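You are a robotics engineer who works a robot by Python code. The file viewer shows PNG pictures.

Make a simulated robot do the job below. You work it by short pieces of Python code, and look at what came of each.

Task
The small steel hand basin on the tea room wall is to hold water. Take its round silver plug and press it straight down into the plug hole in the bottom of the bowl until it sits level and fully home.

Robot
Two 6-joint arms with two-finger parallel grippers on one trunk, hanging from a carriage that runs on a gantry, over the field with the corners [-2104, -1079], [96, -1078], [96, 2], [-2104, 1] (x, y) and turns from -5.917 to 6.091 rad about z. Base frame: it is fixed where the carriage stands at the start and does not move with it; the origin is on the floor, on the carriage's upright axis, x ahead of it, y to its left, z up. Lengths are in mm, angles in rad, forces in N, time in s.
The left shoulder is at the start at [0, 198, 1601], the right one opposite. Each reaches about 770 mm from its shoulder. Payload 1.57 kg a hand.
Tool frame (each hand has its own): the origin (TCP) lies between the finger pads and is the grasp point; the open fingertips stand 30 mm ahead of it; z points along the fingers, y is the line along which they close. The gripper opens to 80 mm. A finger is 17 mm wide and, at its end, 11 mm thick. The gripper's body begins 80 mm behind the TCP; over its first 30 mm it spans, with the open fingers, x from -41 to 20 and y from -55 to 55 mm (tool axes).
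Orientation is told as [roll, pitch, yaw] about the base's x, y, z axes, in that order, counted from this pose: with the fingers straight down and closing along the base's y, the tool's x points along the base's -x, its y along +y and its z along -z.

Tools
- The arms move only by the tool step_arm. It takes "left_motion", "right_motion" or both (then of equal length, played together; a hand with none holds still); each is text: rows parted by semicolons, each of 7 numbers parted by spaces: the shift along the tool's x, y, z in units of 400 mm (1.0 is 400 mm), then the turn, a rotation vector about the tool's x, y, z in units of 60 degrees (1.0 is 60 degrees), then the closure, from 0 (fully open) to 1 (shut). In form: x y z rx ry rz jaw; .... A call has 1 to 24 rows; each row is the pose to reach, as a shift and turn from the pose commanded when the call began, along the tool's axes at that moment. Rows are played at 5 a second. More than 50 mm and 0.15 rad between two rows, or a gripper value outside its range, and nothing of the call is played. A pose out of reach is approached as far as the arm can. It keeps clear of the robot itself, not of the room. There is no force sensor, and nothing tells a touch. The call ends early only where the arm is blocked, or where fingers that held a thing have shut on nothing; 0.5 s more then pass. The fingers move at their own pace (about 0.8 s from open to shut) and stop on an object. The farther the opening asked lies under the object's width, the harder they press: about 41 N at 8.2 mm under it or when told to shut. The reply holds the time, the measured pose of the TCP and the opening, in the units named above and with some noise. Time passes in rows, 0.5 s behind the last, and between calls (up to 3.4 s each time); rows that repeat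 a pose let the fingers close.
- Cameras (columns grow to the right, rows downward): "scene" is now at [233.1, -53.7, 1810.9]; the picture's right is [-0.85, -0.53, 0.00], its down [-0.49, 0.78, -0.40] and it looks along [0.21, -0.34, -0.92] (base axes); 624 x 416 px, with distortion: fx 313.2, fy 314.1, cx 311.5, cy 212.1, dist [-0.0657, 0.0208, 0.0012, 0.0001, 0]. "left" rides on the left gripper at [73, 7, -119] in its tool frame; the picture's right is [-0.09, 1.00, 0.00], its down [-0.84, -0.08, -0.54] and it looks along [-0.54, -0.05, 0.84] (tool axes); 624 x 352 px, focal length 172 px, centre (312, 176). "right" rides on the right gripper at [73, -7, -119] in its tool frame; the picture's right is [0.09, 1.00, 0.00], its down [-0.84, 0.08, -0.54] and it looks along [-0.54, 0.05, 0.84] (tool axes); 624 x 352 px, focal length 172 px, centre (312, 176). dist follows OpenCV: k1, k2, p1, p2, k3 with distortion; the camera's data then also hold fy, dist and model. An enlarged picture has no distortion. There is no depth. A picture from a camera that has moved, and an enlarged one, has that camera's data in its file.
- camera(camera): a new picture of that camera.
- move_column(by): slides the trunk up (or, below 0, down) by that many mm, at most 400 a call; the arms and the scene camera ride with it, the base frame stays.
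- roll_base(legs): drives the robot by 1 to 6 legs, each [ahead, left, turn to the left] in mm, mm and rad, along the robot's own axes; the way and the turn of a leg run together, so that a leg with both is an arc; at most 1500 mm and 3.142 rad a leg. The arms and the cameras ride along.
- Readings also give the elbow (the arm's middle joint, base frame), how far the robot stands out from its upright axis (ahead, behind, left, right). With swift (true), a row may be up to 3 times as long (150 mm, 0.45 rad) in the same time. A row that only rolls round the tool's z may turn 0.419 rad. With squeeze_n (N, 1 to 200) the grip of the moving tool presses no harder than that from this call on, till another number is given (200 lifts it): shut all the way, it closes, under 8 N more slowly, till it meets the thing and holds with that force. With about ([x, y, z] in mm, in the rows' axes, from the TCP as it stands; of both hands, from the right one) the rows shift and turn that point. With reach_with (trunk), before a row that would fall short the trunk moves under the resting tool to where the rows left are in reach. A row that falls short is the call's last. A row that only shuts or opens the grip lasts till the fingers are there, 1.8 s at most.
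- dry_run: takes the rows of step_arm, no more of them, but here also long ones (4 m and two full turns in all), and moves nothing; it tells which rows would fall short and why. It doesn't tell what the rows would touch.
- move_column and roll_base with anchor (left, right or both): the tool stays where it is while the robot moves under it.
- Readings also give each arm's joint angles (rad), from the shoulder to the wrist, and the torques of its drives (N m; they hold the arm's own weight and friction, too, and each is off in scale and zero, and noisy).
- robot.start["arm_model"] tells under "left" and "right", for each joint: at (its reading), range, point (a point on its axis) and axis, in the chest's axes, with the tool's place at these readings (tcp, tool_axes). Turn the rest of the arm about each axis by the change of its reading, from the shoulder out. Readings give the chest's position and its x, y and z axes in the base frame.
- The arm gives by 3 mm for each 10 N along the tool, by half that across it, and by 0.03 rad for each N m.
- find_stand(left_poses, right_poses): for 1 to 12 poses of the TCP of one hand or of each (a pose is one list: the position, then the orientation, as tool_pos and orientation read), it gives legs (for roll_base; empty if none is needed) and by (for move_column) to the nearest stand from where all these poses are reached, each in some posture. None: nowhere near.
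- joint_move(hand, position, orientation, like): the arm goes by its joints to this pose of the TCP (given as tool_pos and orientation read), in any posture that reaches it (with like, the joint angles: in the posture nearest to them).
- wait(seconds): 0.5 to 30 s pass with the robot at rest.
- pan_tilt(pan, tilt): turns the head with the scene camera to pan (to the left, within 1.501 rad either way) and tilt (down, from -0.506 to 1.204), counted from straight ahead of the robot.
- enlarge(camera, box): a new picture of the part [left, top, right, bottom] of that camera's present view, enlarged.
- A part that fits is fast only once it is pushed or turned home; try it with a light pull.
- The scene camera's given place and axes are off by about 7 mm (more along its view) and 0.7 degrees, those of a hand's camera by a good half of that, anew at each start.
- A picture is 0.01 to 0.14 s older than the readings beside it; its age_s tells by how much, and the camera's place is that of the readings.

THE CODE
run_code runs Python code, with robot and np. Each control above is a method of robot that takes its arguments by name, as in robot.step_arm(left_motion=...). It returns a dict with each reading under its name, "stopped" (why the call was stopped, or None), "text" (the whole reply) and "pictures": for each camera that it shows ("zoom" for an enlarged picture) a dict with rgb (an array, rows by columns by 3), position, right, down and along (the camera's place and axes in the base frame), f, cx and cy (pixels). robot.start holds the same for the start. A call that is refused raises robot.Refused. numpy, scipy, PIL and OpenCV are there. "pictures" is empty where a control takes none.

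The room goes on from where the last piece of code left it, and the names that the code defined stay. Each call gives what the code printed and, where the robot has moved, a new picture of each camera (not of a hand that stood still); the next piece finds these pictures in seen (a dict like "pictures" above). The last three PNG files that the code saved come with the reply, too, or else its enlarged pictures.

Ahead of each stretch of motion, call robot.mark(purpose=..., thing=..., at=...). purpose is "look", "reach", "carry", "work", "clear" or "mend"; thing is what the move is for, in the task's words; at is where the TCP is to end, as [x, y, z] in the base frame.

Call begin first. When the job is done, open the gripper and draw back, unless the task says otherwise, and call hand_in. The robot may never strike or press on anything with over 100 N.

Request:
begin()

```text
The code runs in /workdir/runs/start0.
t: 0.0
left_tool_pos: [321.2, 198.7, 999.2]
left_orientation: [0.0, -0.5, 0.0]
left_opening: 80.4
left_joint angles: [0.007, -0.119, 0.0, 1.396, 0.003, -0.778, -0.009]
left_joint torques: [-0.2, 4.36, 0.31, 4.04, 0.01, 0.49, 0.05]
left_elbow: [-3.9, 199.6, 1296.8]
right_tool_pos: [315.7, -429.3, 999.2]
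right_orientation: [0.0, 0.0, 0.002]
right_opening: 79.8
right_joint angles: [0.627, 0.682, 0.0, 0.278, 0.0, -0.96, -0.627]
right_joint torques: [-0.35, 10.97, -0.04, 2.53, -0.06, -0.03, -0.05]
right_elbow: [176.6, -326.4, 1387.0]
trunk travel left (down, up): [-601.0, 35.0]
robot x, y, heading: [2.3, -1.5, 0.001]
stands out: [367.0, 94.0, 263.0, 483.0]
chest position: [-0.5, -2.0, 1600.9]
chest axes: [[1.0, 0.0, 0.0], [0.0, 1.0, 0.0], [0.0, 0.0, 1.0]]
head pan, tilt: [-1.007, 1.162]
at 0 s; pictures: scene, right, left
```

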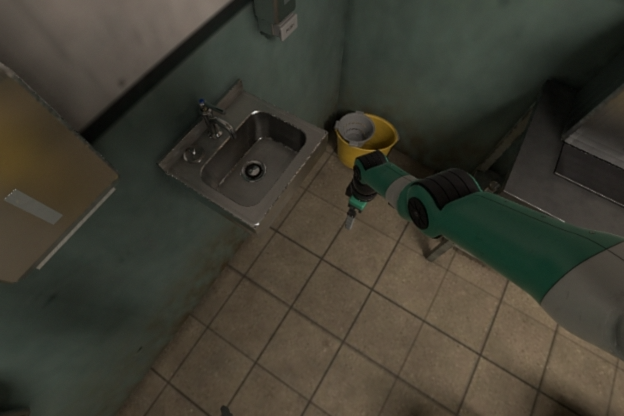

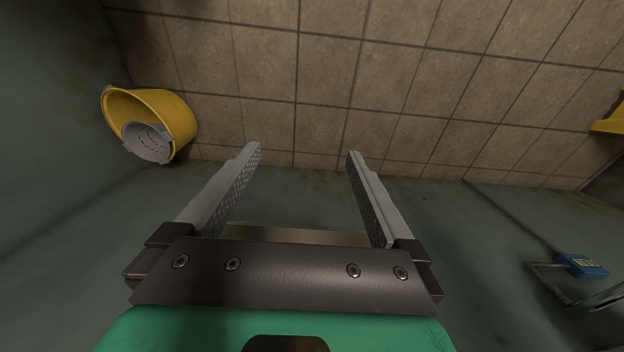

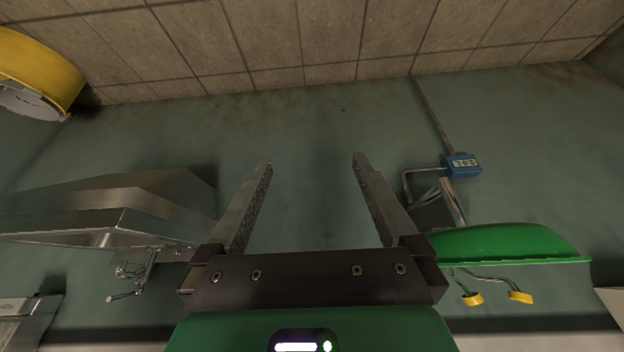

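```python
import json
s=robot.start
print({k:v for k,v in s.items() if k not in('pictures','text')})
for k,p in s['pictures'].items(): print(k,{a:b for a,b in p.items() if a!='rgb'})
z=robot.enlarge(camera='scene',box=[150,70,340,240])
print({a:b for a,b in z['pictures']['zoom'].items() if a!='rgb'})
z1=robot.enlarge(camera='scene',box=[170,130,230,175])
z2=robot.enlarge(camera='scene',box=[224,150,284,195])
```

```text
{'stopped': None, 't': 0.0, 'left_tool_pos': [321.2, 198.7, 999.2], 'left_orientation': [0.0, -0.5, 0.0], 'left_opening': 80.4, 'left_joint angles': [0.007, -0.119, 0.0, 1.396, 0.003, -0.778, -0.009], 'left_joint torques': [-0.2, 4.36, 0.31, 4.04, 0.01, 0.49, 0.05], 'left_elbow': [-3.9, 199.6, 1296.8], 'right_tool_pos': [315.7, -429.3, 999.2], 'right_orientation': [0.0, 0.0, 0.002], 'right_opening': 79.8, 'right_joint angles': [0.627, 0.682, 0.0, 0.278, 0.0, -0.96, -0.627], 'right_joint torques': [-0.35, 10.97, -0.04, 2.53, -0.06, -0.03, -0.05], 'right_elbow': [176.6, -326.4, 1387.0], 'trunk travel left (down, up)': [-601.0, 35.0], 'robot x, y, heading': [2.3, -1.5, 0.001], 'stands out': [367.0, 94.0, 263.0, 483.0], 'chest position': [-0.5, -2.0, 1600.9], 'chest axes': [[1.0, 0.0, 0.0], [0.0, 1.0, 0.0], [0.0, 0.0, 1.0]], 'head pan, tilt': [-1.007, 1.162], 'arm_model': {'left': {'at': [0.00646, -0.11798, 0.0, 1.39644, 0.00436, -0.77824, -0.0089], 'range': [[-1.8675, 1.8675], [-1.15192, 2.16421], [0.0, 0.0], [0.03491, 2.56563], [-2.86234, 2.86234], [-0.95993, 2.00713], [-3.00197, 3.00197]], 'point': [[0.0, 199.6, 95.2], [0.0, 199.6, 0.0], [-10.7, 199.5, -90.2], [-2.5, 199.6, -304.7], [59.9, 200.0, -358.4], [213.0, 201.0, -404.5], [246.6, 201.0, -465.9]], 'axis': [[0.0, 0.0, 1.0], [0.0065, -1.0, 0.0], [0.0, 0.0, 0.0], [0.0065, -1.0, 0.0], [-0.9575, -0.0062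, 0.2883], [0.0078, -1.0, 0.0041], [-0.4796, -0.0001, 0.8775]], 'slides': [False, False, False, False, False, False, False], 'tcp': [320.9, 201.0, -601.9], 'tool_axes': [[-0.8775, 0.0002, -0.4796], [0.0001, 1.0, 0.0002], [0.4796, 0.0001, -0.8775]]}, 'right': {'at': [0.62588, 0.6819, 0.0, 0.27751, 0.0, -0.95993, -0.62588], 'range': [[-1.8675, 1.8675], [-1.15192, 2.16421], [0.0, 0.0], [0.03491, 2.56563], [-2.86234, 2.86234], [-0.95993, 2.00713], [-3.00197, 3.00197]], 'point': [[0.0, -199.6, 95.2], [0.0, -199.6, 0.0], [46.4, -233.1, -70.5], [175.7, -326.6, -214.1], [210.1, -351.4, -284.7], [316.2, -428.1, -376.4], [316.1, -428.1, -446.4]], 'axis': [[0.0, 0.0, -1.0], [-0.5858, -0.8104, 0.0], [0.0, 0.0, 0.0], [-0.5858, -0.8104, 0.0], [0.6636, -0.4797, -0.5741], [-0.5858, -0.8105, 0.0001], [-0.0006, 0.0003, -1.0]], 'slides': [False, False, False, False, False, False, False], 'tcp': [316.1, -428.0, -601.4], 'tool_axes': [[-1.0, 0.0, 0.0006], [0.0, 1.0, 0.0003], [-0.0006, 0.0003, -1.0]]}}}
scene {'position': array([ 233.1,  -53.7, 1810.9]), 'right': array([-0.8452, -0.5345,  0.    ]), 'down': array([-0.4906,  0.7757, -0.3969]), 'along': array([ 0.2122, -0.3355, -0.9179]), 'f': 313.2, 'cx': 311.5, 'cy': 212.1, 'fy': 314.1, 'dist': array([-0.0657,  0.0208,  0.0012,  0.0001,  0.    ]), 'model': 'radial', 'age_s': 0.039}
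right {'position': array([ 242.6, -436.8, 1118.6]), 'right': array([-9.220e-02,  9.958e-01, -6.000e-04]), 'down': array([0.8371, 0.0778, 0.5415]), 'along': array([ 0.5392,  0.0494, -0.8407]), 'f': 171.8, 'cx': 312.0, 'cy': 176.0, 'age_s': 0.027}
left {'position': array([ 198.9,  207.1, 1068.3]), 'right': array([0.0813, 0.9958, 0.0421]), 'down': array([ 0.475 , -0.0758,  0.8767]), 'along': array([ 0.8763, -0.0513, -0.4791]), 'f': 171.8, 'cx': 312.0, 'cy': 176.0, 'age_s': 0.03}
{'position': array([ 233.1,  -53.7, 1810.9]), 'right': array([-0.8452, -0.5345,  0.    ]), 'down': array([-0.4906,  0.7757, -0.3969]), 'along': array([ 0.2122, -0.3355, -0.9179]), 'f': 743.7, 'cx': 475.1, 'cy': 346.8, 'age_s': 0.039}
at 0 s; pictures: 002_zoom.png, 003_zoom.png, 004_zoom.png
```

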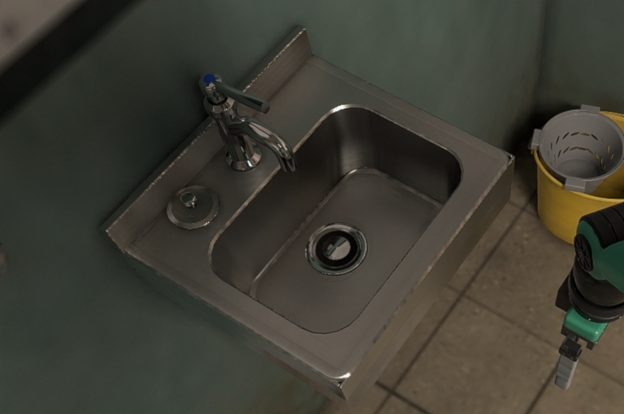

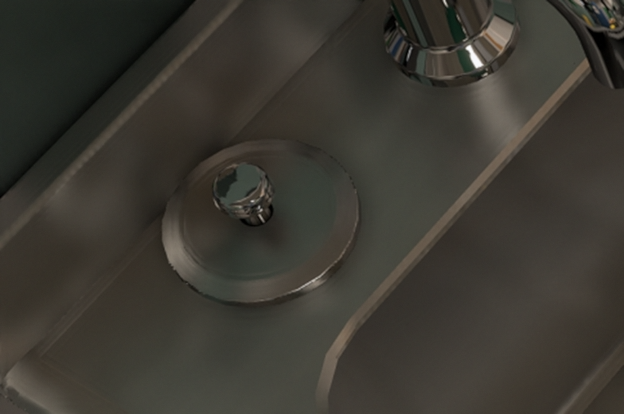

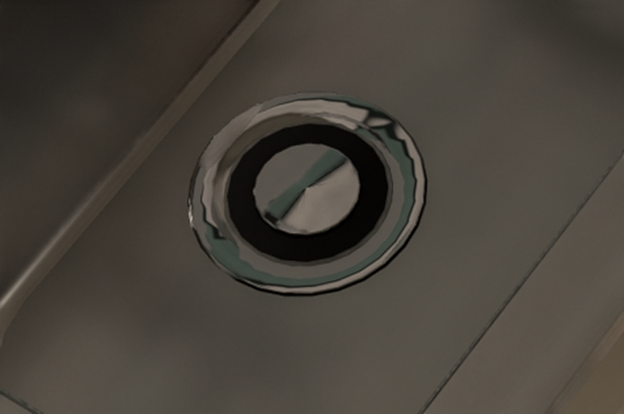

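```python
zs=z['pictures']['zoom']; zp=z1['pictures']['zoom']; zh=z2['pictures']['zoom']
zl=robot.enlarge(camera='left',box=[0,160,230,320])['pictures']['zoom']
zl2=robot.enlarge(camera='left',box=[95,225,205,310])['pictures']['zoom']
def ray(p,u,v):
    import cv2
    if 'dist' in p and p.get('dist') is not None:
        K=np.array([[p['f'],0,p['cx']],[0,p.get('fy',p['f']),p['cy']],[0,0,1.]])
        x,y=cv2.undistortPoints(np.array([[[u,v]]],float),K,np.array(p['dist']))[0,0]
    else:
        x=(u-p['cx'])/p['f']; y=(v-p['cy'])/p.get('fy',p['f'])
    d=x*np.array(p['right'])+y*np.array(p['down'])+np.array(p['along'])
    return np.array(p['position'],float), d/np.linalg.norm(d)
def atz(p,u,v,zz):
    o,d=ray(p,u,v); return o+d*(zz-o[2])/d[2]
def tri(*rs):
    A=np.zeros((3,3));b=np.zeros(3)
    for o,d in rs:
        M=np.eye(3)-np.outer(d,d);A+=M;b+=M@o
    x=np.linalg.solve(A,b)
    return x,[round(float(np.linalg.norm(np.cross(x-o,d))),1) for o,d in rs]
def proj(p,X):
    d=np.array(X,float)-p['position']
    zz=d@p['along'];return np.array([p['cx']+p['f']*(d@p['right'])/zz,p['cy']+p.get('fy',p['f'])*(d@p['down'])/zz])
np.set_printoptions(precision=3,suppress=True)
for zz in (800,850,900,950):
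    print(zz,[atz(zs,u,v,zz).round() for u,v in [(343,385),(513,157),(127,251),(312,56),(192,207)]])
```

```text
800 [array([ 596., -270.,  800.]), array([ 597., -748.,  800.]), array([1016., -270.,  800.]), array([1014., -745.,  800.]), array([ 984., -387.,  800.])]
850 [array([ 578., -259.,  850.]), array([ 579., -713.,  850.]), array([ 977., -259.,  850.]), array([ 976., -711.,  850.]), array([ 947., -370.,  850.])]
900 [array([ 560., -249.,  900.]), array([ 561., -679.,  900.]), array([ 938., -248.,  900.]), array([ 937., -677.,  900.]), array([ 909., -354.,  900.])]
950 [array([ 542., -238.,  950.]), array([ 543., -645.,  950.]), array([ 900., -238.,  950.]), array([ 898., -642.,  950.]), array([ 872., -337.,  950.])]
at 0 s; pictures: 005_zoom.png, 006_zoom.png
```

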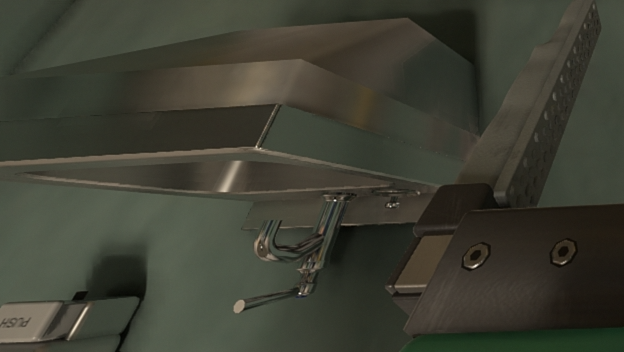

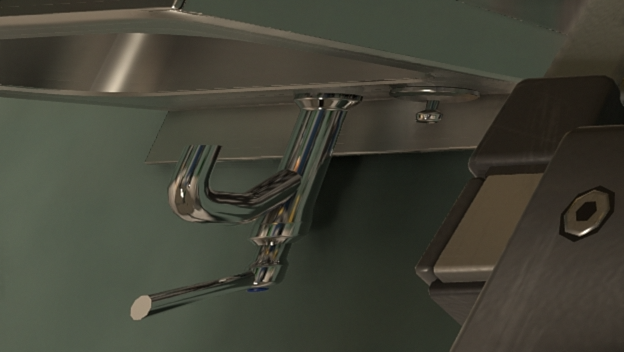

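```python
print('knob top',tri(ray(zp,240,185),ray(zl2,429,121)))
print('corner',tri(ray(zs,345,380),ray(zl,259,148)))
print('lever end',tri(ray(zs,266,108),ray(zl2,141,307)))
print('tap top',tri(ray(zs,209,79),ray(zl2,259,289)))
print('spout end',tri(ray(zs,289,168),ray(zl2,205,146)))
zl3=robot.enlarge(camera='left',box=[155,239,185,261])['pictures']['zoom']
zp2=robot.enlarge(camera='scene',box=[178,143,208,169])['pictures']['zoom']
print({a:b for a,b in zl3.items() if a!='rgb'})
```

```text
knob top (array([ 847.885, -331.61 ,  998.311]), [3.4, 3.4])
corner (array([ 539.444, -238.629,  969.785]), [2.7, 2.7])
lever end (array([ 762.726, -435.353, 1118.728]), [2.5, 2.5])
tap top (array([ 848.302, -434.607, 1117.722]), [3.5, 3.5])
spout end (array([ 753.724, -429.633, 1017.207]), [2.4, 2.4])
{'position': array([ 198.9,  207.1, 1068.3]), 'right': array([0.081, 0.996, 0.042]), 'down': array([ 0.475, -0.076,  0.877]), 'along': array([ 0.876, -0.051, -0.479]), 'f': 2748.2, 'cx': 2584.0, 'cy': -1008.0, 'age_s': 0.03}
at 0 s; pictures: 007_zoom.png, 008_zoom.png
```

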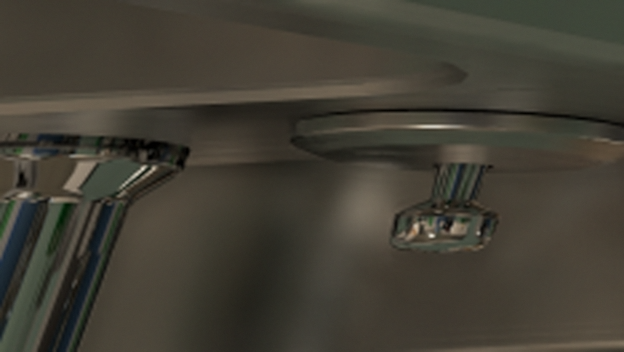

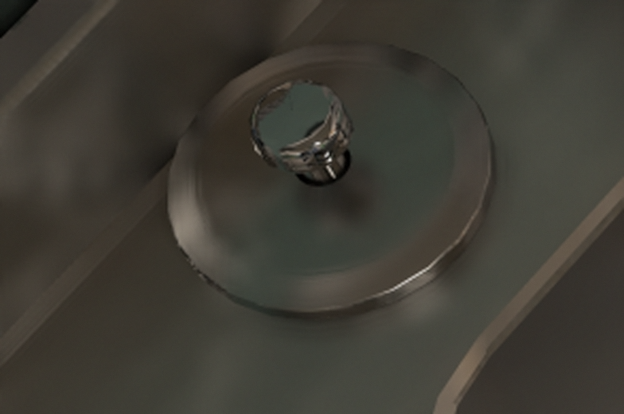

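```python
for zz in (970,):
    print('deck',[atz(zs,u,v,zz).round() for u,v in [(345,380),(513,157),(127,251),(312,56)]])
    print('bowl rim',[atz(zs,u,v,zz).round() for u,v in [(260,188),(400,126),(420,240),(260,303)]])
print('backsplash top?',tri(ray(zs,302,27),ray(zl2,145,162)))
pts=np.array([atz(zp2,u,v,976)[:2] for u,v in [(168,200),(178,148),(215,95),(290,50),(355,43),(430,63),(480,110),(492,160),(470,225),(410,280),(330,308),(240,298),(185,255)]])
def circ(pts):
    A=np.c_[2*pts,np.ones(len(pts))];b=(pts**2).sum(1);c=np.linalg.lstsq(A,b,rcond=None)[0];r=np.sqrt(c[2]+c[0]**2+c[1]**2);return c[:2],r,np.std(np.linalg.norm(pts-c[:2],axis=1))
print('disc',circ(pts))
pts=np.array([atz(zp2,u,v,997)[:2] for u,v in [(250,125),(265,93),(300,79),(335,92),(347,115),(290,160),(260,150)]])
print('knob',circ(pts))
# side view
D=np.array([848,-332,990.])
def side(p,u,v):
    o,d=ray(p,u,v);n=D-o;n[2]=0;n/=np.linalg.norm(n);X=o+d*((D-o)@n)/(d@n);return np.array([np.cross(n,X-D)[2],X[2]]).round(1)
for n,u,v in [('knob top',443,250),('knob L',392,235),('knob R',496,222),('knob bot',450,204),('stemL',435,185),('stemR',484,185),('stem base',463,160),('disc L top',292,135),('disc L bot',296,120),('front bottom',463,110),('front top',460,128)]: print(n,side(zl3,u,v))
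for zz in (800,820,840,860,880):
    pts=np.array([atz(zh,u,v,zz)[:2] for u,v in [(188,200),(205,145),(250,105),(310,92),(380,108),(418,150),(426,195),(400,255),(340,289),(285,295),(230,278),(197,240)]])
    print(zz,circ(pts))
```

```text
deck [array([ 537., -240.,  970.]), array([ 536., -631.,  970.]), array([ 884., -233.,  970.]), array([ 883., -629.,  970.])]
bowl rim [array([ 800., -403.,  970.]), array([ 699., -592.,  970.]), array([ 570., -452.,  970.]), array([ 690., -267.,  970.])]
backsplash top? (array([ 887.759, -635.057, 1016.408]), [4.8, 4.8])
disc (array([ 851.995, -329.677]), np.float64(34.1757661117047), np.float64(0.2957363225181116))
knob (array([ 851.088, -329.619]), np.float64(10.094768060838991), np.float64(0.20707775170827997))
knob top [ -2.9 998.8]
knob L [-13.2 995.8]
knob R [  5.5 992.9]
knob bot [ -4.2 989.2]
stemL [ -8.1 985.2]
stemR [  1.1 985.1]
stem base [ -4.3 979.8]
disc L top [-37.2 975.3]
disc L bot [-37.4 972.2]
front bottom [ -7.1 969.1]
front top [ -6.7 973. ]
800 (array([ 740.999, -449.035]), np.float64(48.732894709638614), np.float64(0.4753452746384648))
820 (array([ 730.951, -441.213]), np.float64(47.76874603600231), np.float64(0.4659408770790855))
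840 (array([ 720.902, -433.392]), np.float64(46.8045973623405), np.float64(0.45653647951972887))
860 (array([ 710.854, -425.57 ]), np.float64(45.84044868869475), np.float64(0.44713208196036713))
880 (array([ 700.805, -417.749]), np.float64(44.87630001504242), np.float64(0.4377276844010036))
at 0 s; pictures: none, as the robot has not moved
```

```python
zg=robot.enlarge(camera='scene',box=[310,140,440,240])['pictures']['zoom']
zh2=robot.enlarge(camera='scene',box=[238,158,270,184])['pictures']['zoom']
zt=robot.enlarge(camera='scene',box=[180,90,260,150])['pictures']['zoom']
for pitch in (-0.25,-0.35,-0.5):
  for yaw in (0,-0.5,0.5):
    print(pitch,yaw,{k:v for k,v in robot.find_stand(right_poses=[[843,-330,1015,0,pitch,yaw],[830,-330,1080,0,pitch,yaw],[714,-433,870,0,pitch,yaw],[680,-400,1050,0,pitch,yaw]]).items() if k in('text',)})
```

```text
-0.25 0 {'text': 'legs: None\nby: None'}
-0.25 -0.5 {'text': 'legs: None\nby: None'}
-0.25 0.5 {'text': 'legs: None\nby: None'}
-0.35 0 {'text': 'legs: None\nby: None'}
-0.35 -0.5 {'text': 'legs: None\nby: None'}
-0.35 0.5 {'text': 'legs: None\nby: None'}
-0.5 0 {'text': 'legs: None\nby: None'}
-0.5 -0.5 {'text': 'legs: None\nby: None'}
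-0.5 0.5 {'text': 'legs: None\nby: None'}
at 0 s; pictures: scene, 009_zoom.png, 010_zoom.png, 011_zoom.png
```

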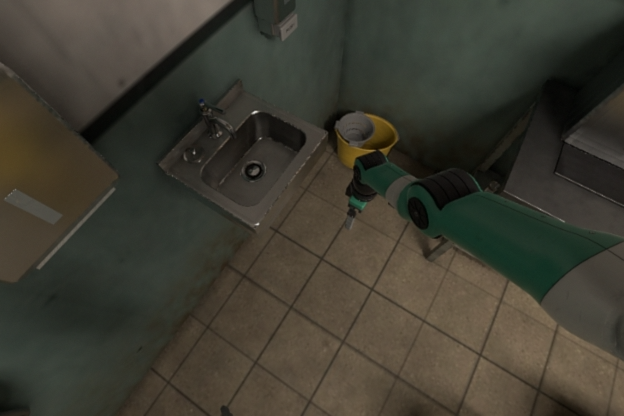

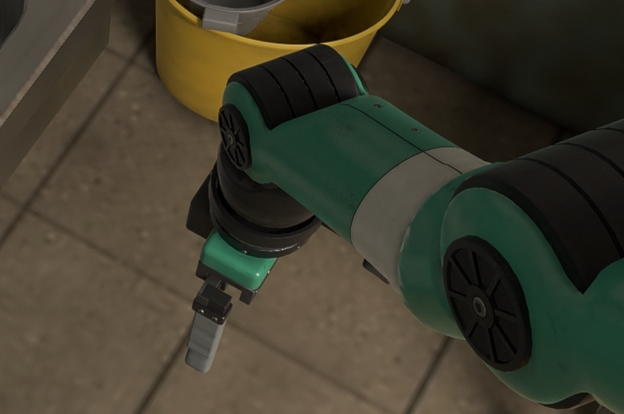

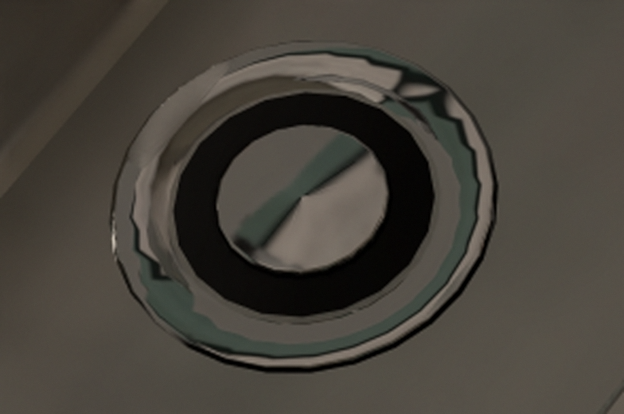

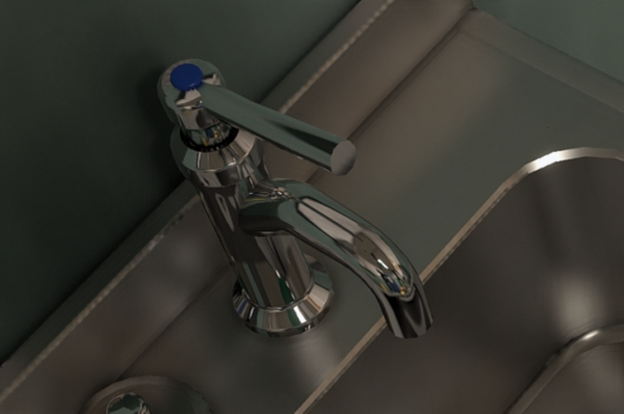

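```python
from scipy.spatial.transform import Rotation as Rot
from scipy.optimize import least_squares
AM=robot.start['arm_model']['right']
R0=np.diag([-1.,1,-1])
def Rof(rpy): return Rot.from_euler('xyz',rpy).as_matrix()@R0
def rpyof(R): return Rot.from_matrix(R@R0.T).as_euler('xyz')
print(Rof([0,-0.5,0]).T)
_pt=np.array(AM['point']);_ax=np.array(AM['axis']);_at=np.array(AM['at']);_rg=np.array(AM['range'])
J=[0,1,3,4,5,6]
def rod(a,t):
    a=a/np.linalg.norm(a);K=np.array([[0,-a[2],a[1]],[a[2],0,-a[0]],[-a[1],a[0],0]]);return np.eye(3)+np.sin(t)*K+(1-np.cos(t))*K@K
def fk(q):
    R=np.eye(3);t=np.zeros(3);P={}
    for i in J:
        P[i]=R@_pt[i]+t
        Ri=rod(_ax[i],q[i]-_at[i]);ti=_pt[i]-Ri@_pt[i]
        t=R@ti+t;R=R@Ri
    return R@np.array(AM['tcp'])+t,R@np.array(AM['tool_axes']).T,P
def Rz(a): return rod(np.array([0,0,1.]),a)
def ik(p,R,st,q0=None):
    # st=(x,y,psi,chest z)
    C=Rz(st[2]);pc=C.T@(np.array(p)-np.array([st[0],st[1],st[3]]));Rc=C.T@R
    def full(x):
        q=np.zeros(7);q[J]=x;return q
    def res(x):
        a,B,_=fk(full(x));return np.r_[(a-pc)/200,Rot.from_matrix(B.T@Rc).as_rotvec()]
    x0=np.array([1.1,0.6,0.7,0,-0.7,0]) if q0 is None else np.array(q0)[J]
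    r=least_squares(res,x0,method='lm');q=full(r.x)
    return q,np.linalg.norm(r.fun)*200
def tcp_for(g,R,s=22): return np.array(g,float)-R[:,2]*s
print('bowl bottom',[atz(zs,u,v,840).round() for u,v in [(300,227),(410,189),(255,280),(360,170)]])
print('table',[atz(s['pictures']['scene'],u,v,850).round() for u,v in [(503,193),(547,82)]], 'dispenser',[atz(s['pictures']['scene'],117,178,zz).round() for zz in (1200,1300,1400)])
for th in (0.44,0.52,0.6):
  for psi,y0 in ((0.8,-130),(1.0,-150),(1.2,-200)):
    print('th',th,'psi',psi)
    for name,g,yaw,hs in (('pick',(850,-330,994),-0.2,(1420,1450,1480)),('over',(725,-350,1012),-0.6,(1480,1520,1560)),('place',(721,-433,850),-0.8,(1340,1380,1420))):
        R=Rof([0,-th,yaw])
        for h in hs:
            q,e=ik(tcp_for(g,R),R,(92,y0,psi,h))
            print('   ',name,h,q[J].round(2),round(e,1))
```

```text
[[-0.878  0.    -0.479]
 [ 0.     1.     0.   ]
 [ 0.479  0.    -0.878]]
bowl bottom [array([ 790., -434.,  840.]), array([ 688., -582.,  840.]), array([ 790., -326.,  840.]), array([ 775., -569.,  840.])]
table [array([ -74., -827.,  850.]), array([  -73., -1457.,   850.])] dispenser [array([ 796., -111., 1200.]), array([ 704., -102., 1300.]), array([ 612.,  -92., 1400.])]
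th 0.44 psi 0.8
    pick 1420 [ 0.88  1.08  0.25 -0.07 -0.87  0.15] 7.6
    pick 1450 [ 0.88  1.02  0.25 -0.07 -0.79  0.15] 17.4
    pick 1480 [ 0.88  0.96  0.25 -0.07 -0.7   0.16] 28.8
    over 1480 [ 0.85  0.47  1.29 -0.23 -1.38  0.55] 0.0
    over 1520 [ 0.85  0.47  1.11 -0.24 -1.21  0.59] 0.0
    over 1560 [ 0.85  0.52  0.86 -0.26 -1.01  0.65] 0.0
    place 1340 [ 1.01  0.55  1.06 -0.25 -1.24  0.63] 0.0
    place 1380 [ 1.01  0.59  0.81 -0.28 -1.04  0.69] 0.0
    place 1420 [ 1.01  0.77  0.25 -0.38 -0.68  0.84] 3.3
th 0.44 psi 1.0
    pick 1420 [ 1.1   0.88  0.68 -0.04 -1.12  0.11] 0.0
    pick 1450 [ 1.1   1.    0.3  -0.05 -0.86  0.12] 0.0
    pick 1480 [ 1.11  0.96  0.25 -0.06 -0.74  0.13] 11.2
    over 1480 [ 1.09  0.38  1.43 -0.21 -1.43  0.5 ] 0.0
    over 1520 [ 1.09  0.38  1.27 -0.22 -1.27  0.54] 0.0
    over 1560 [ 1.09  0.4   1.06 -0.24 -1.08  0.59] 0.0
    place 1340 [ 1.25  0.45  1.22 -0.23 -1.3   0.57] 0.0
    place 1380 [ 1.25  0.48  1.01 -0.25 -1.12  0.62] 0.0
    place 1420 [ 1.25  0.56  0.69 -0.29 -0.88  0.69] 0.0
th 0.44 psi 1.2
    pick 1420 [ 1.28  0.76  0.93 -0.05 -1.25  0.13] 0.0
    pick 1450 [ 1.28  0.78  0.77 -0.06 -1.11  0.14] 0.0
    pick 1480 [ 1.28  0.85  0.48 -0.07 -0.9   0.15] 0.0
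    over 1480 [ 1.25  0.31  1.54 -0.23 -1.47  0.53] 0.0
    over 1520 [ 1.25  0.31  1.38 -0.23 -1.31  0.57] 0.0
    over 1560 [ 1.25  0.32  1.18 -0.25 -1.14  0.61] 0.0
    place 1340 [ 1.43  0.37  1.35 -0.24 -1.35  0.58] 0.0
    place 1380 [ 1.43  0.39  1.16 -0.25 -1.18  0.63] 0.0
    place 1420 [ 1.43  0.44  0.91 -0.28 -0.98  0.69] 0.0
th 0.52 psi 0.8
    pick 1420 [ 0.87  0.96  0.46 -0.08 -0.91  0.16] 0.0
    pick 1450 [ 0.87  1.    0.25 -0.09 -0.72  0.18] 8.0
    pick 1480 [ 0.88  0.94  0.25 -0.1  -0.63  0.18] 20.3
    over 1480 [ 0.83  0.41  1.35 -0.28 -1.32  0.58] 0.0
    over 1520 [ 0.83  0.42  1.17 -0.3  -1.15  0.63] 0.0
    over 1560 [ 0.83  0.46  0.92 -0.33 -0.96  0.7 ] 0.0
    place 1340 [ 0.99  0.49  1.13 -0.31 -1.19  0.67] 0.0
    place 1380 [ 0.99  0.52  0.89 -0.35 -1.    0.74] 0.0
    place 1420 [ 0.99  0.68  0.39 -0.47 -0.69  0.92] 0.0
th 0.52 psi 1.0
    pick 1420 [ 1.1   0.77  0.86 -0.05 -1.12  0.11] 0.0
    pick 1450 [ 1.1   0.8   0.67 -0.06 -0.96  0.12] 0.0
    pick 1480 [ 1.1   0.94  0.25 -0.08 -0.67  0.15] 2.2
    over 1480 [ 1.06  0.32  1.48 -0.26 -1.36  0.53] 0.0
    over 1520 [ 1.06  0.32  1.32 -0.28 -1.2   0.58] 0.0
    over 1560 [ 1.06  0.35  1.11 -0.3  -1.02  0.64] 0.0
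    place 1340 [ 1.23  0.4   1.27 -0.29 -1.24  0.61] 0.0
    place 1380 [ 1.23  0.42  1.07 -0.31 -1.06  0.67] 0.0
    place 1420 [ 1.23  0.49  0.77 -0.37 -0.84  0.76] 0.0
th 0.52 psi 1.2
    pick 1420 [ 1.27  0.68  1.05 -0.07 -1.21  0.13] 0.0
    pick 1450 [ 1.27  0.68  0.91 -0.07 -1.08  0.14] 0.0
    pick 1480 [ 1.27  0.72  0.71 -0.08 -0.92  0.16] 0.0
    over 1480 [ 1.22  0.26  1.58 -0.28 -1.4   0.56] 0.0
    over 1520 [ 1.22  0.25  1.42 -0.29 -1.24  0.61] 0.0
    over 1560 [ 1.22  0.27  1.22 -0.31 -1.07  0.67] 0.0
    place 1340 [ 1.4   0.32  1.4  -0.3  -1.29  0.62] 0.0
    place 1380 [ 1.4   0.33  1.21 -0.32 -1.12  0.68] 0.0
    place 1420 [ 1.4   0.38  0.95 -0.36 -0.93  0.76] 0.0
th 0.6 psi 0.8
    pick 1420 [ 0.87  0.83  0.71 -0.09 -0.94  0.16] 0.0
    pick 1450 [ 0.87  0.93  0.35 -0.12 -0.69  0.2 ] 0.0
    pick 1480 [ 0.87  0.92  0.25 -0.13 -0.55  0.22] 12.7
    over 1480 [ 0.81  0.36  1.39 -0.34 -1.25  0.62] 0.0
    over 1520 [ 0.81  0.37  1.21 -0.37 -1.08  0.69] 0.0
    over 1560 [ 0.81  0.41  0.96 -0.42 -0.9   0.78] 0.0
    place 1340 [ 0.96  0.43  1.17 -0.38 -1.13  0.72] 0.0
    place 1380 [ 0.96  0.47  0.93 -0.43 -0.95  0.81] 0.0
    place 1420 [ 0.96  0.6   0.51 -0.56 -0.68  1.  ] 0.0
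th 0.6 psi 1.0
    pick 1420 [ 1.1   0.69  0.98 -0.07 -1.08  0.12] 0.0
    pick 1450 [ 1.1   0.71  0.82 -0.07 -0.93  0.13] 0.0
    pick 1480 [ 1.1   0.77  0.56 -0.09 -0.74  0.15] 0.0
    over 1480 [ 1.04  0.27  1.52 -0.32 -1.28  0.57] 0.0
    over 1520 [ 1.04  0.27  1.35 -0.34 -1.12  0.63] 0.0
    over 1560 [ 1.04  0.3   1.13 -0.38 -0.95  0.71] 0.0
    place 1340 [ 1.2   0.35  1.31 -0.35 -1.17  0.65] 0.0
    place 1380 [ 1.2   0.37  1.1  -0.39 -0.99  0.73] 0.0
    place 1420 [ 1.2   0.44  0.81 -0.46 -0.79  0.85] 0.0
th 0.6 psi 1.2
    pick 1420 [ 1.27  0.6   1.15 -0.08 -1.15  0.14] 0.0
    pick 1450 [ 1.27  0.61  1.01 -0.09 -1.02  0.15] 0.0
    pick 1480 [ 1.27  0.63  0.83 -0.1  -0.87  0.17] 0.0
    over 1480 [ 1.2   0.21  1.61 -0.34 -1.32  0.6 ] 0.0
    over 1520 [ 1.2   0.21  1.44 -0.36 -1.16  0.66] 0.0
    over 1560 [ 1.2   0.23  1.24 -0.39 -0.99  0.74] 0.0
    place 1340 [ 1.37  0.27  1.43 -0.36 -1.21  0.67] 0.0
    place 1380 [ 1.37  0.29  1.23 -0.39 -1.05  0.74] 0.0
    place 1420 [ 1.37  0.34  0.98 -0.45 -0.86  0.84] 0.0
at 0 s; pictures: none, as the robot has not moved
```

```python
TH=0.52
ST=np.array([92,-328,1.2])
def pose(r): return np.array(r['right_tool_pos'],float),Rof(r['right_orientation'])
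def rows_from(p0,Rc,poses,jaws):
    out=[]
    for (p,R),j in zip(poses,jaws):
        d=Rc.T@(np.array(p)-p0)/400; w=Rot.from_matrix(Rc.T@R).as_rotvec()/(np.pi/3)
        out.append(' '.join('%.5f'%v for v in [*d,*w,j]))
    return '; '.join(out)
def ease(n):
    t=np.arange(1,n+1)/n; return 0.35*t+0.65*(3*t**2-2*t**3)
def show(r):
    print({k:r[k] for k in ('stopped','t','right_tool_pos','right_orientation','right_opening','right_joint angles','right_joint torques','robot x, y, heading','chest position') if k in r})
Rp=Rof([0,-TH,0.0])
for h in (1470,1480,1490,1500,1510):
    print(h,*ik(tcp_for((850,-330,994),Rp),Rp,(*ST,h)))
Rq=Rof([0,-TH,0.8])
for h in (1400,1420,1440,1460,1480):
    print('place',h,*ik(tcp_for((721,-433,850),Rq),Rq,(*ST,h)))
q1,e=ik(tcp_for((850,-330,994),Rp),Rp,(*ST,1476))
q0=np.array(robot.start['right_joint angles'])
p0,Rc=pose(robot.start)
off=p0-fk(q0)[0]
poses=[];n=14
for t in ease(n):
    a,B,_=fk(q0+(q1-q0)*t);poses.append((a+off,Rot.from_matrix(B).as_matrix()))
print(poses[-1][0],rpyof(poses[-1][1]))
rowsA=rows_from(p0,Rc,poses,0.42*ease(n))
print(robot.dry_run(right_motion=rowsA)['text'])
# base path
d=np.array([-12,-305.]);th=1.2
tw=(th/2)/np.sin(th/2)*(Rz(-th/2)[:2,:2]@d)
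d2=Rz(-th)[:2,:2]@(ST[:2]-d)
print(tw,d2)
tip=poses[-1][0]+poses[-1][1][:,2]*30
for f in np.linspace(0.05,1,20):
    a=th*f;c=f*np.sin(a/2)/(a/2)*(Rz(a/2)[:2,:2]@tw)
    X=Rz(a)@tip+np.r_[c,0];print(round(f,2),c.round(),X.round(),np.linalg.norm(X-[763,-435,1118]).round())
```

```text
1470 [ 1.045  0.714  0.     0.766 -0.093 -0.967  0.188] 1.3046890492031168e-13
1480 [ 1.045  0.733  0.     0.685 -0.098 -0.905  0.195] 2.621280786413551e-13
1490 [ 1.045  0.761  0.     0.582 -0.104 -0.831  0.205] 2.5830256633800494e-13
1500 [ 1.045  0.815  0.     0.423 -0.116 -0.727  0.222] 1.4112531138769006e-13
1510 [ 1.045  0.873  0.     0.251 -0.133 -0.606  0.243] 3.1064381824668192
place 1400 [ 1.526  0.408  0.     1.001  0.5   -1.212 -1.258] 2.986586370561966e-13
place 1420 [ 1.526  0.445  0.     0.848  0.524 -1.111 -1.32 ] 2.403378549605812e-13
place 1440 [ 1.526  0.511  0.     0.633  0.569 -0.983 -1.409] 1.3853984472610768e-13
place 1460 [ 1.522  0.649  0.     0.251  0.685 -0.773 -1.589] 3.7738797818089775
place 1480 [ 1.511  0.618  0.     0.251  0.698 -0.711 -1.602] 16.00384056897501
[ 268.509 -697.831 1137.568] [ 0.   -0.52 -1.2 ]
right hand would fall short: row 8, 9, 10, 11, 12, 13, 14 (row 8: joint 3 at its end (1 is at the shoulder); short by 10.0 mm and 0.035 rad; another posture of the arm reaches the last pose; with reach_with the robot looks for a place from which the rows are in reach)
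[-193.524 -260.29 ] [  16.248 -105.266]
0.05 [ -9. -13.] [ 307. -707. 1112.] 531.0
0.1 [-18. -27.] [ 339. -701. 1112.] 500.0
0.15 [-25. -41.] [ 372. -693. 1112.] 469.0
0.2 [-32. -56.] [ 403. -682. 1112.] 437.0
0.25 [-38. -71.] [ 434. -670. 1112.] 405.0
0.3 [-43. -87.] [ 464. -656. 1112.] 372.0
0.35 [ -47. -102.] [ 493. -641. 1112.] 339.0
0.4 [ -50. -118.] [ 522. -623. 1112.] 306.0
0.45 [ -52. -134.] [ 549. -604. 1112.] 273.0
0.5 [ -53. -151.] [ 575. -583. 1112.] 240.0
0.55 [ -53. -167.] [ 599. -561. 1112.] 207.0
0.6 [ -53. -183.] [ 623. -538. 1112.] 174.0
0.65 [ -51. -199.] [ 645. -513. 1112.] 142.0
0.7 [ -48. -215.] [ 665. -486. 1112.] 111.0
0.75 [ -44. -231.] [ 684. -459. 1112.] 83.0
0.8 [ -40. -246.] [ 701. -430. 1112.] 63.0
0.85 [ -34. -262.] [ 716. -401. 1112.] 59.0
0.9 [ -28. -277.] [ 729. -370. 1112.] 73.0
0.95 [ -20. -291.] [ 741. -339. 1112.] 98.0
1.0 [ -12. -305.] [ 751. -308. 1112.] 128.0
at 0 s; pictures: scene
```

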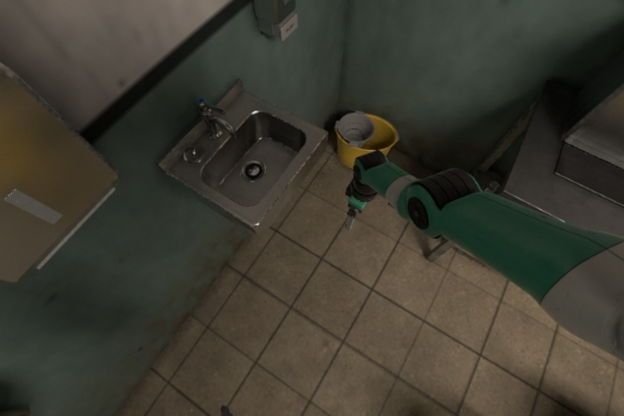

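```python
def shell(g,th,yaw,st):
    R=Rof([0,-th,yaw]);ok=[]
    for h in range(1380,1700,4):
        q,e=ik(tcp_for(g,R),R,(*st,h))
        if e<0.01 and q[3]>0.35 and q[5]>-0.955 and abs(q[0])<1.85: ok.append(h)
    return (ok[0],ok[-1],ok[-1]-ok[0]) if ok else None
for th in (0.52,0.6):
  for psi in (1.2,1.4):
    for ys,yp,yq in ((-400,0.05,0.6),(-450,0.05,0.6),(-450,0.05,0.75),(-490,0.1,0.7),(-300,-0.1,-0.7),(-250,-0.2,-0.75)):
        st=(92,ys+199.6*np.cos(psi),psi)
        print(th,psi,ys,yp,yq,'pick',shell((850,-330,994),th,yp,st),'place',shell((721,-433,850),th,yq,st))
```

```text
0.52 1.2 -400 0.05 0.6 pick (1476, 1500, 24) place (1444, 1468, 24)
0.52 1.2 -450 0.05 0.6 pick (1464, 1488, 24) place (1436, 1480, 44)
0.52 1.2 -450 0.05 0.75 pick (1464, 1488, 24) place (1444, 1468, 24)
0.52 1.2 -490 0.1 0.7 pick (1452, 1468, 16) place (1436, 1476, 40)
0.52 1.2 -300 -0.1 -0.7 pick (1476, 1508, 32) place (1420, 1472, 52)
0.52 1.2 -250 -0.2 -0.75 pick (1472, 1500, 28) place (1408, 1460, 52)
0.52 1.4 -400 0.05 0.6 pick (1484, 1516, 32) place (1448, 1480, 32)
0.52 1.4 -450 0.05 0.6 pick (1476, 1504, 28) place (1440, 1488, 48)
0.52 1.4 -450 0.05 0.75 pick (1476, 1504, 28) place (1452, 1476, 24)
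0.52 1.4 -490 0.1 0.7 pick (1464, 1488, 24) place (1440, 1484, 44)
0.52 1.4 -300 -0.1 -0.7 pick (1488, 1524, 36) place (1424, 1480, 56)
0.52 1.4 -250 -0.2 -0.75 pick (1484, 1516, 32) place (1412, 1468, 56)
0.6 1.2 -400 0.05 0.6 pick (1464, 1516, 52) place (1436, 1468, 32)
0.6 1.2 -450 0.05 0.6 pick (1460, 1500, 40) place (1424, 1480, 56)
0.6 1.2 -450 0.05 0.75 pick (1460, 1500, 40) place (1436, 1464, 28)
0.6 1.2 -490 0.1 0.7 pick (1448, 1488, 40) place (1424, 1476, 52)
0.6 1.2 -300 -0.1 -0.7 pick (1468, 1520, 52) place (1404, 1476, 72)
0.6 1.2 -250 -0.2 -0.75 pick (1464, 1512, 48) place (1392, 1464, 72)
0.6 1.4 -400 0.05 0.6 pick (1476, 1528, 52) place (1440, 1476, 36)
0.6 1.4 -450 0.05 0.6 pick (1468, 1516, 48) place (1432, 1488, 56)
0.6 1.4 -450 0.05 0.75 pick (1468, 1516, 48) place (1444, 1472, 28)
0.6 1.4 -490 0.1 0.7 pick (1460, 1500, 40) place (1428, 1484, 56)
0.6 1.4 -300 -0.1 -0.7 pick (1476, 1536, 60) place (1408, 1484, 76)
0.6 1.4 -250 -0.2 -0.75 pick (1472, 1528, 56) place (1396, 1472, 76)
at 0 s; pictures: none, as the robot has not moved
```

```python
from PIL import Image, ImageDraw
def save(p,name,pts=(),gain=1.0,curves=()):
    a=(255*(np.clip(p['rgb']/255*gain,0,1))**0.7).astype(np.uint8)
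    im=Image.fromarray(a);k=1.6;im=im.resize((int(im.width*k),int(im.height*k)),Image.BICUBIC);d=ImageDraw.Draw(im)
    for X in pts:
        u,v=(proj(p,X)+0.5)*k-0.5;d.ellipse([u-2,v-2,u+2,v+2],fill=(255,0,0))
    cols=[(255,255,0),(0,255,255),(255,0,255),(0,255,0),(255,128,0),(255,255,255)]
    for i,C in enumerate(curves):
        for X in C:
            u,v=(proj(p,X)+0.5)*k-0.5;d.ellipse([u-1,v-1,u+1,v+1],fill=cols[i%6])
    im.save(name)
zc=robot.enlarge(camera='scene',box=[340,160,440,230])['pictures']['zoom']
rc=robot.start['pictures']['right']
box=[rc['position']+a*rc['right']+b*rc['down']+c*rc['along'] for a in(-21,21) for b in(-21,21) for c in (0,-23)]
save(zc,'cam.png',[rc['position']]+box,gain=1.8)
```

```text
at 0 s; pictures: cam.png
```

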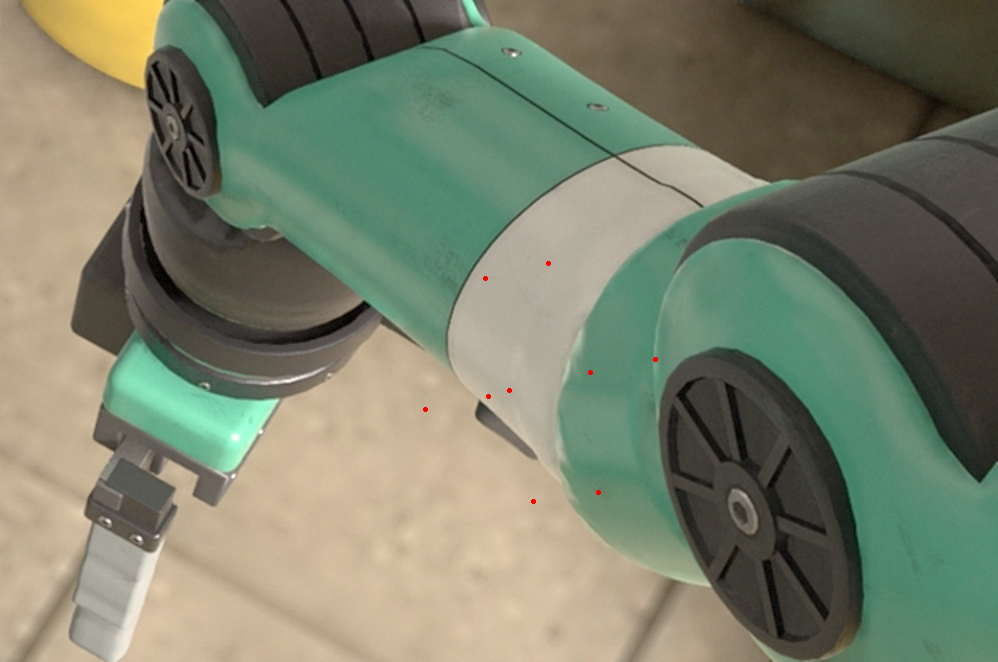

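```python
TH=0.55;ST=np.array([92,-416,1.35]);YP=0.05
Rp=Rof([0,-TH,YP])
print(shell((850,-330,994),TH,YP,ST),shell((721,-433,850),TH,0.68,ST))
q1,e=ik(tcp_for((850,-330,994),Rp),Rp,(*ST,1474));print(q1)
for ex in (1,0.7,0.5):
    poses=[];n=14
    for t in ease(n):
        q=q0+(q1-q0)*t; q[3]=q0[3]+(q1[3]-q0[3])*t**ex; q[5]=q0[5]+(q1[5]-q0[5])*t**ex
        q[1]-= (q[3]-(q0[3]+(q1[3]-q0[3])*t))*0.45
        a,B,_=fk(q);poses.append((a+off,Rot.from_matrix(B).as_matrix()))
    rowsA=rows_from(p0,Rc,poses,0.42*ease(n))
    print(ex,poses[-1][0],robot.dry_run(right_motion=rowsA)['text'])
```

```text
(1472, 1500, 28) (1440, 1480, 40)
[ 1.074  0.706  0.     0.749 -0.148 -0.921  0.284]
1 [ 246.51  -710.492 1139.232] right hand would fall short: row 8, 9, 10, 11, 12, 13, 14 (row 8: joint 3 at its end (1 is at the shoulder); short by 21.0 mm and 0.087 rad; another posture of the arm reaches the last pose; with reach_with the robot looks for a place from which the rows are in reach)
0.7 [ 246.51  -710.492 1139.232] right hand would fall short: row 7, 8, 9, 10, 11, 12, 13, 14 (row 7: joint 3 at its end (1 is at the shoulder); short by 30.0 mm and 0.14 rad; another posture of the arm reaches the last pose; with reach_with the robot looks for a place from which the rows are in reach)
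0.5 [ 246.51  -710.492 1139.232] right hand would fall short: row 5, 6, 7, 8, 9, 10, 11, 12, 13, 14 (row 5: joint 3 at its end (1 is at the shoulder); short by 9.0 mm and 0.035 rad; another posture of the arm reaches the last pose; with reach_with the robot looks for a place from which the rows are in reach)
at 0 s; pictures: scene
```

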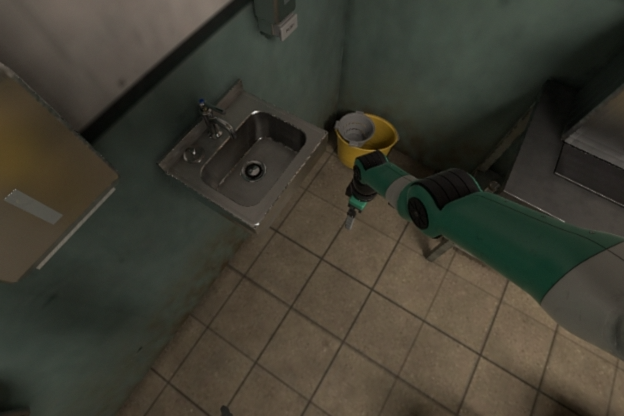

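```python
tp=poses[-1]
robot.mark(purpose='reach',thing='round silver plug',at=[round(float(v)) for v in tp[0]])
r=robot.joint_move(hand='right',position=[float(v) for v in tp[0]],orientation=[float(v) for v in rpyof(tp[1])],like=[float(v) for v in q1])
show(r)
p,R=pose(r)
d=np.array([-30,-400.]);th=ST[2]
tw=(th/2)/np.sin(th/2)*(Rz(-th/2)[:2,:2]@d)
d2=Rz(-th)[:2,:2]@(ST[:2]-d)
print(tw,d2)
tips=[p+R@[0,y,30] for y in np.linspace(-51,51,11)]
for f in np.linspace(0.05,1,20):
    a=th*f;c=f*np.sin(a/2)/(a/2)*(Rz(a/2)[:2,:2]@tw)
    X=[Rz(a)@t+np.r_[c,0] for t in tips];print(round(f,2),c.round(),X[5].round(),min(np.linalg.norm(x-[763,-435,1118]) for x in X).round())
```

```text
{'stopped': None, 't': 1.7, 'right_tool_pos': [246.6, -710.1, 1139.6], 'right_orientation': [0.001, -0.547, -1.303], 'right_opening': 79.8, 'right_joint angles': [1.073, 0.705, 0.0, 0.75, -0.148, -0.927, 0.286], 'right_joint torques': [-0.66, 12.16, -0.2, 4.13, -0.22, 0.39, -0.04], 'robot x, y, heading': [2.3, -1.5, 0.001], 'chest position': [-0.5, -2.0, 1600.9]}
[-295.299 -317.071] [  11.107 -122.542]
0.05 [-14. -16.] [ 285. -723. 1114.] 508.0
0.1 [-27. -34.] [ 319. -718. 1114.] 477.0
0.15 [-39. -52.] [ 352. -712. 1114.] 445.0
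0.2 [-50. -71.] [ 385. -703. 1114.] 412.0
0.25 [-59. -90.] [ 418. -691. 1114.] 379.0
0.3 [ -67. -110.] [ 449. -678. 1114.] 346.0
0.35 [ -74. -131.] [ 479. -662. 1114.] 313.0
0.4 [ -79. -152.] [ 509. -645. 1114.] 279.0
0.45 [ -83. -173.] [ 537. -625. 1114.] 246.0
0.5 [ -85. -195.] [ 564. -604. 1114.] 212.0
0.55 [ -86. -216.] [ 589. -581. 1114.] 179.0
0.6 [ -86. -238.] [ 613. -556. 1114.] 148.0
0.65 [ -83. -260.] [ 635. -530. 1114.] 118.0
0.7 [ -80. -281.] [ 655. -502. 1114.] 93.0
0.75 [ -75. -302.] [ 673. -474. 1114.] 76.0
0.8 [ -69. -323.] [ 689. -443. 1114.] 71.0
0.85 [ -61. -343.] [ 703. -412. 1114.] 63.0
0.9 [ -52. -363.] [ 715. -380. 1114.] 53.0
0.95 [ -42. -382.] [ 725. -347. 1114.] 54.0
1.0 [ -30. -400.] [ 732. -314. 1114.] 75.0
at 2 s; pictures: scene, right
```

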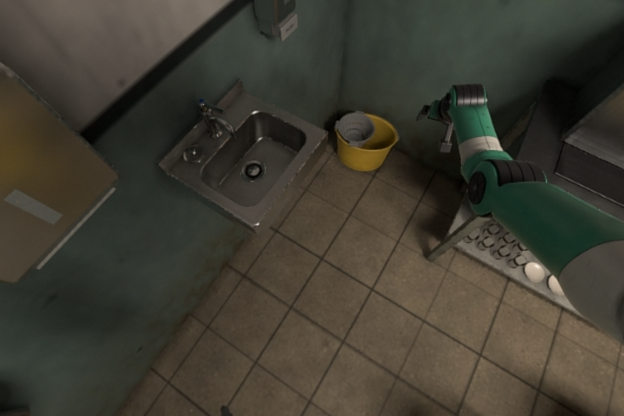

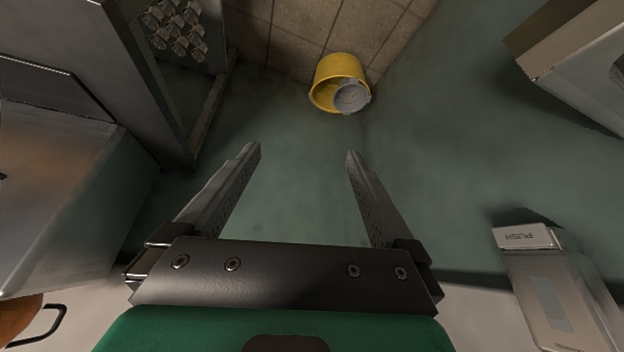

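```python
print('push',tri(ray(seen['right'],519,236),ray(seen['scene'],288,28)))
print('corner R',tri(ray(seen['right'],534,81),ray(zs,513,157)))
zc=robot.enlarge(camera='scene',box=[400,75,510,165])['pictures']['zoom']
rc=seen['right']
box=[rc['position']+a*rc['right']+b*rc['down']+c*rc['along'] for a in(-21,21) for b in(-21,21) for c in (0,-23)]
save(zc,'cam.png',[rc['position']]+box+[p+R@[0,y,30] for y in(-40,40)],gain=1.8)
```

```text
push (array([ 809.792, -825.201, 1127.124]), [4.6, 4.6])
corner R (array([ 539.221, -637.004,  964.601]), [1.9, 1.9])
at 2 s; pictures: cam.png
```

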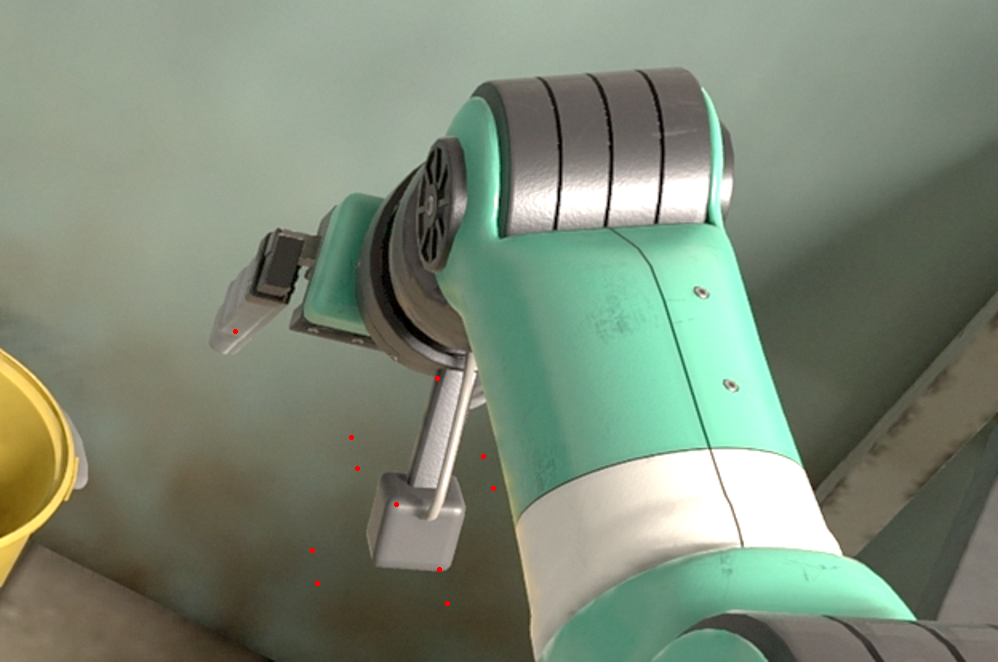

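```python
robot.mark(purpose='reach',thing='round silver plug',at=[838,-331,1139])
r=robot.roll_base(legs=[[float(tw[0]),float(tw[1]),1.35],[10.0,-118.0,0.0]])
show(r);print(r['text'])
```

```text
{'stopped': None, 't': 6.4, 'right_tool_pos': [827.7, -345.9, 1138.7], 'right_orientation': [-0.003, -0.548, 0.03], 'right_opening': 79.8, 'right_joint angles': [1.072, 0.703, 0.0, 0.752, -0.15, -0.927, 0.286], 'right_joint torques': [-0.36, 12.25, -0.17, 4.05, -0.19, 0.51, -0.02], 'robot x, y, heading': [80.3, -418.9, 1.326], 'chest position': [80.4, -418.5, 1601.2]}
t: 6.4
left_tool_pos: [-37.4, -56.7, 1000.0]
left_orientation: [0.0, -0.5, 1.329]
left_opening: 80.4
left_joint angles: [0.007, -0.119, 0.0, 1.396, 0.003, -0.778, -0.009]
left_joint torques: [0.04, 4.24, 0.39, 4.06, 0.04, 0.51, 0.03]
left_elbow: [-116.0, -371.3, 1295.6]
right_tool_pos: [827.7, -345.9, 1138.7]
right_orientation: [-0.003, -0.548, 0.03]
right_opening: 79.8
right_joint angles: [1.072, 0.703, 0.0, 0.752, -0.15, -0.927, 0.286]
right_joint torques: [-0.36, 12.25, -0.17, 4.05, -0.19, 0.51, -0.02]
right_elbow: [489.5, -407.2, 1391.9]
trunk travel left (down, up): [-601.0, 35.0]
robot x, y, heading: [80.3, -418.9, 1.326]
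stands out: [343.0, 94.0, 263.0, 744.0]
chest position: [80.4, -418.5, 1601.2]
chest axes: [[0.2391, 0.971, 0.0], [-0.971, 0.2391, 0.0], [0.0, 0.0, 1.0]]
head pan, tilt: [-1.007, 1.162]
cut short: leg 1
at 6 s; pictures: scene, right, left
```

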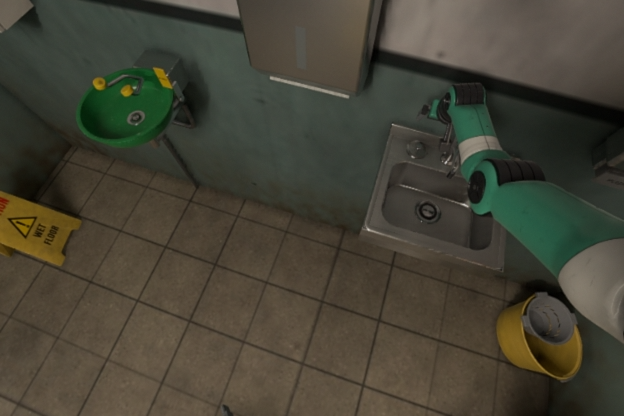

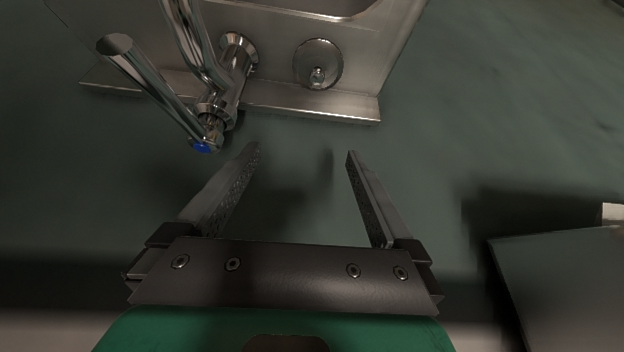

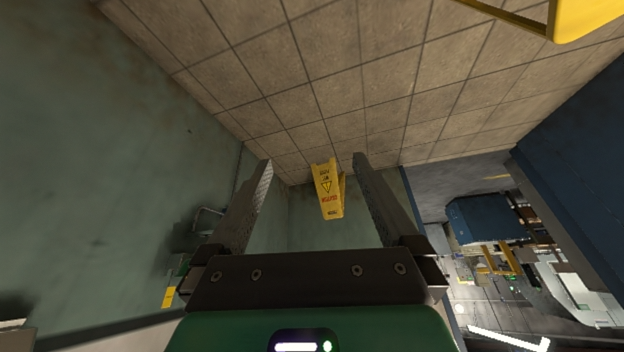

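```python
rB=r
def zoom(c,b): return robot.enlarge(camera=c,box=[int(v) for v in b])['pictures']['zoom']
B_hp=zoom('right',[268,32,372,98])
B_sp=zoom('scene',[396,135,436,162])
B_sh=zoom('scene',[406,197,450,227])
B_s=zoom('scene',[350,110,530,280])
B_h=seen['right']
save(B_hp,'a.png',[(850,-330,999)]);save(B_sp,'b.png',[(850,-330,999)]);save(B_sh,'c.png',[(721,-433,840)])
```

```text
at 6 s; pictures: a.png, b.png, c.png
```

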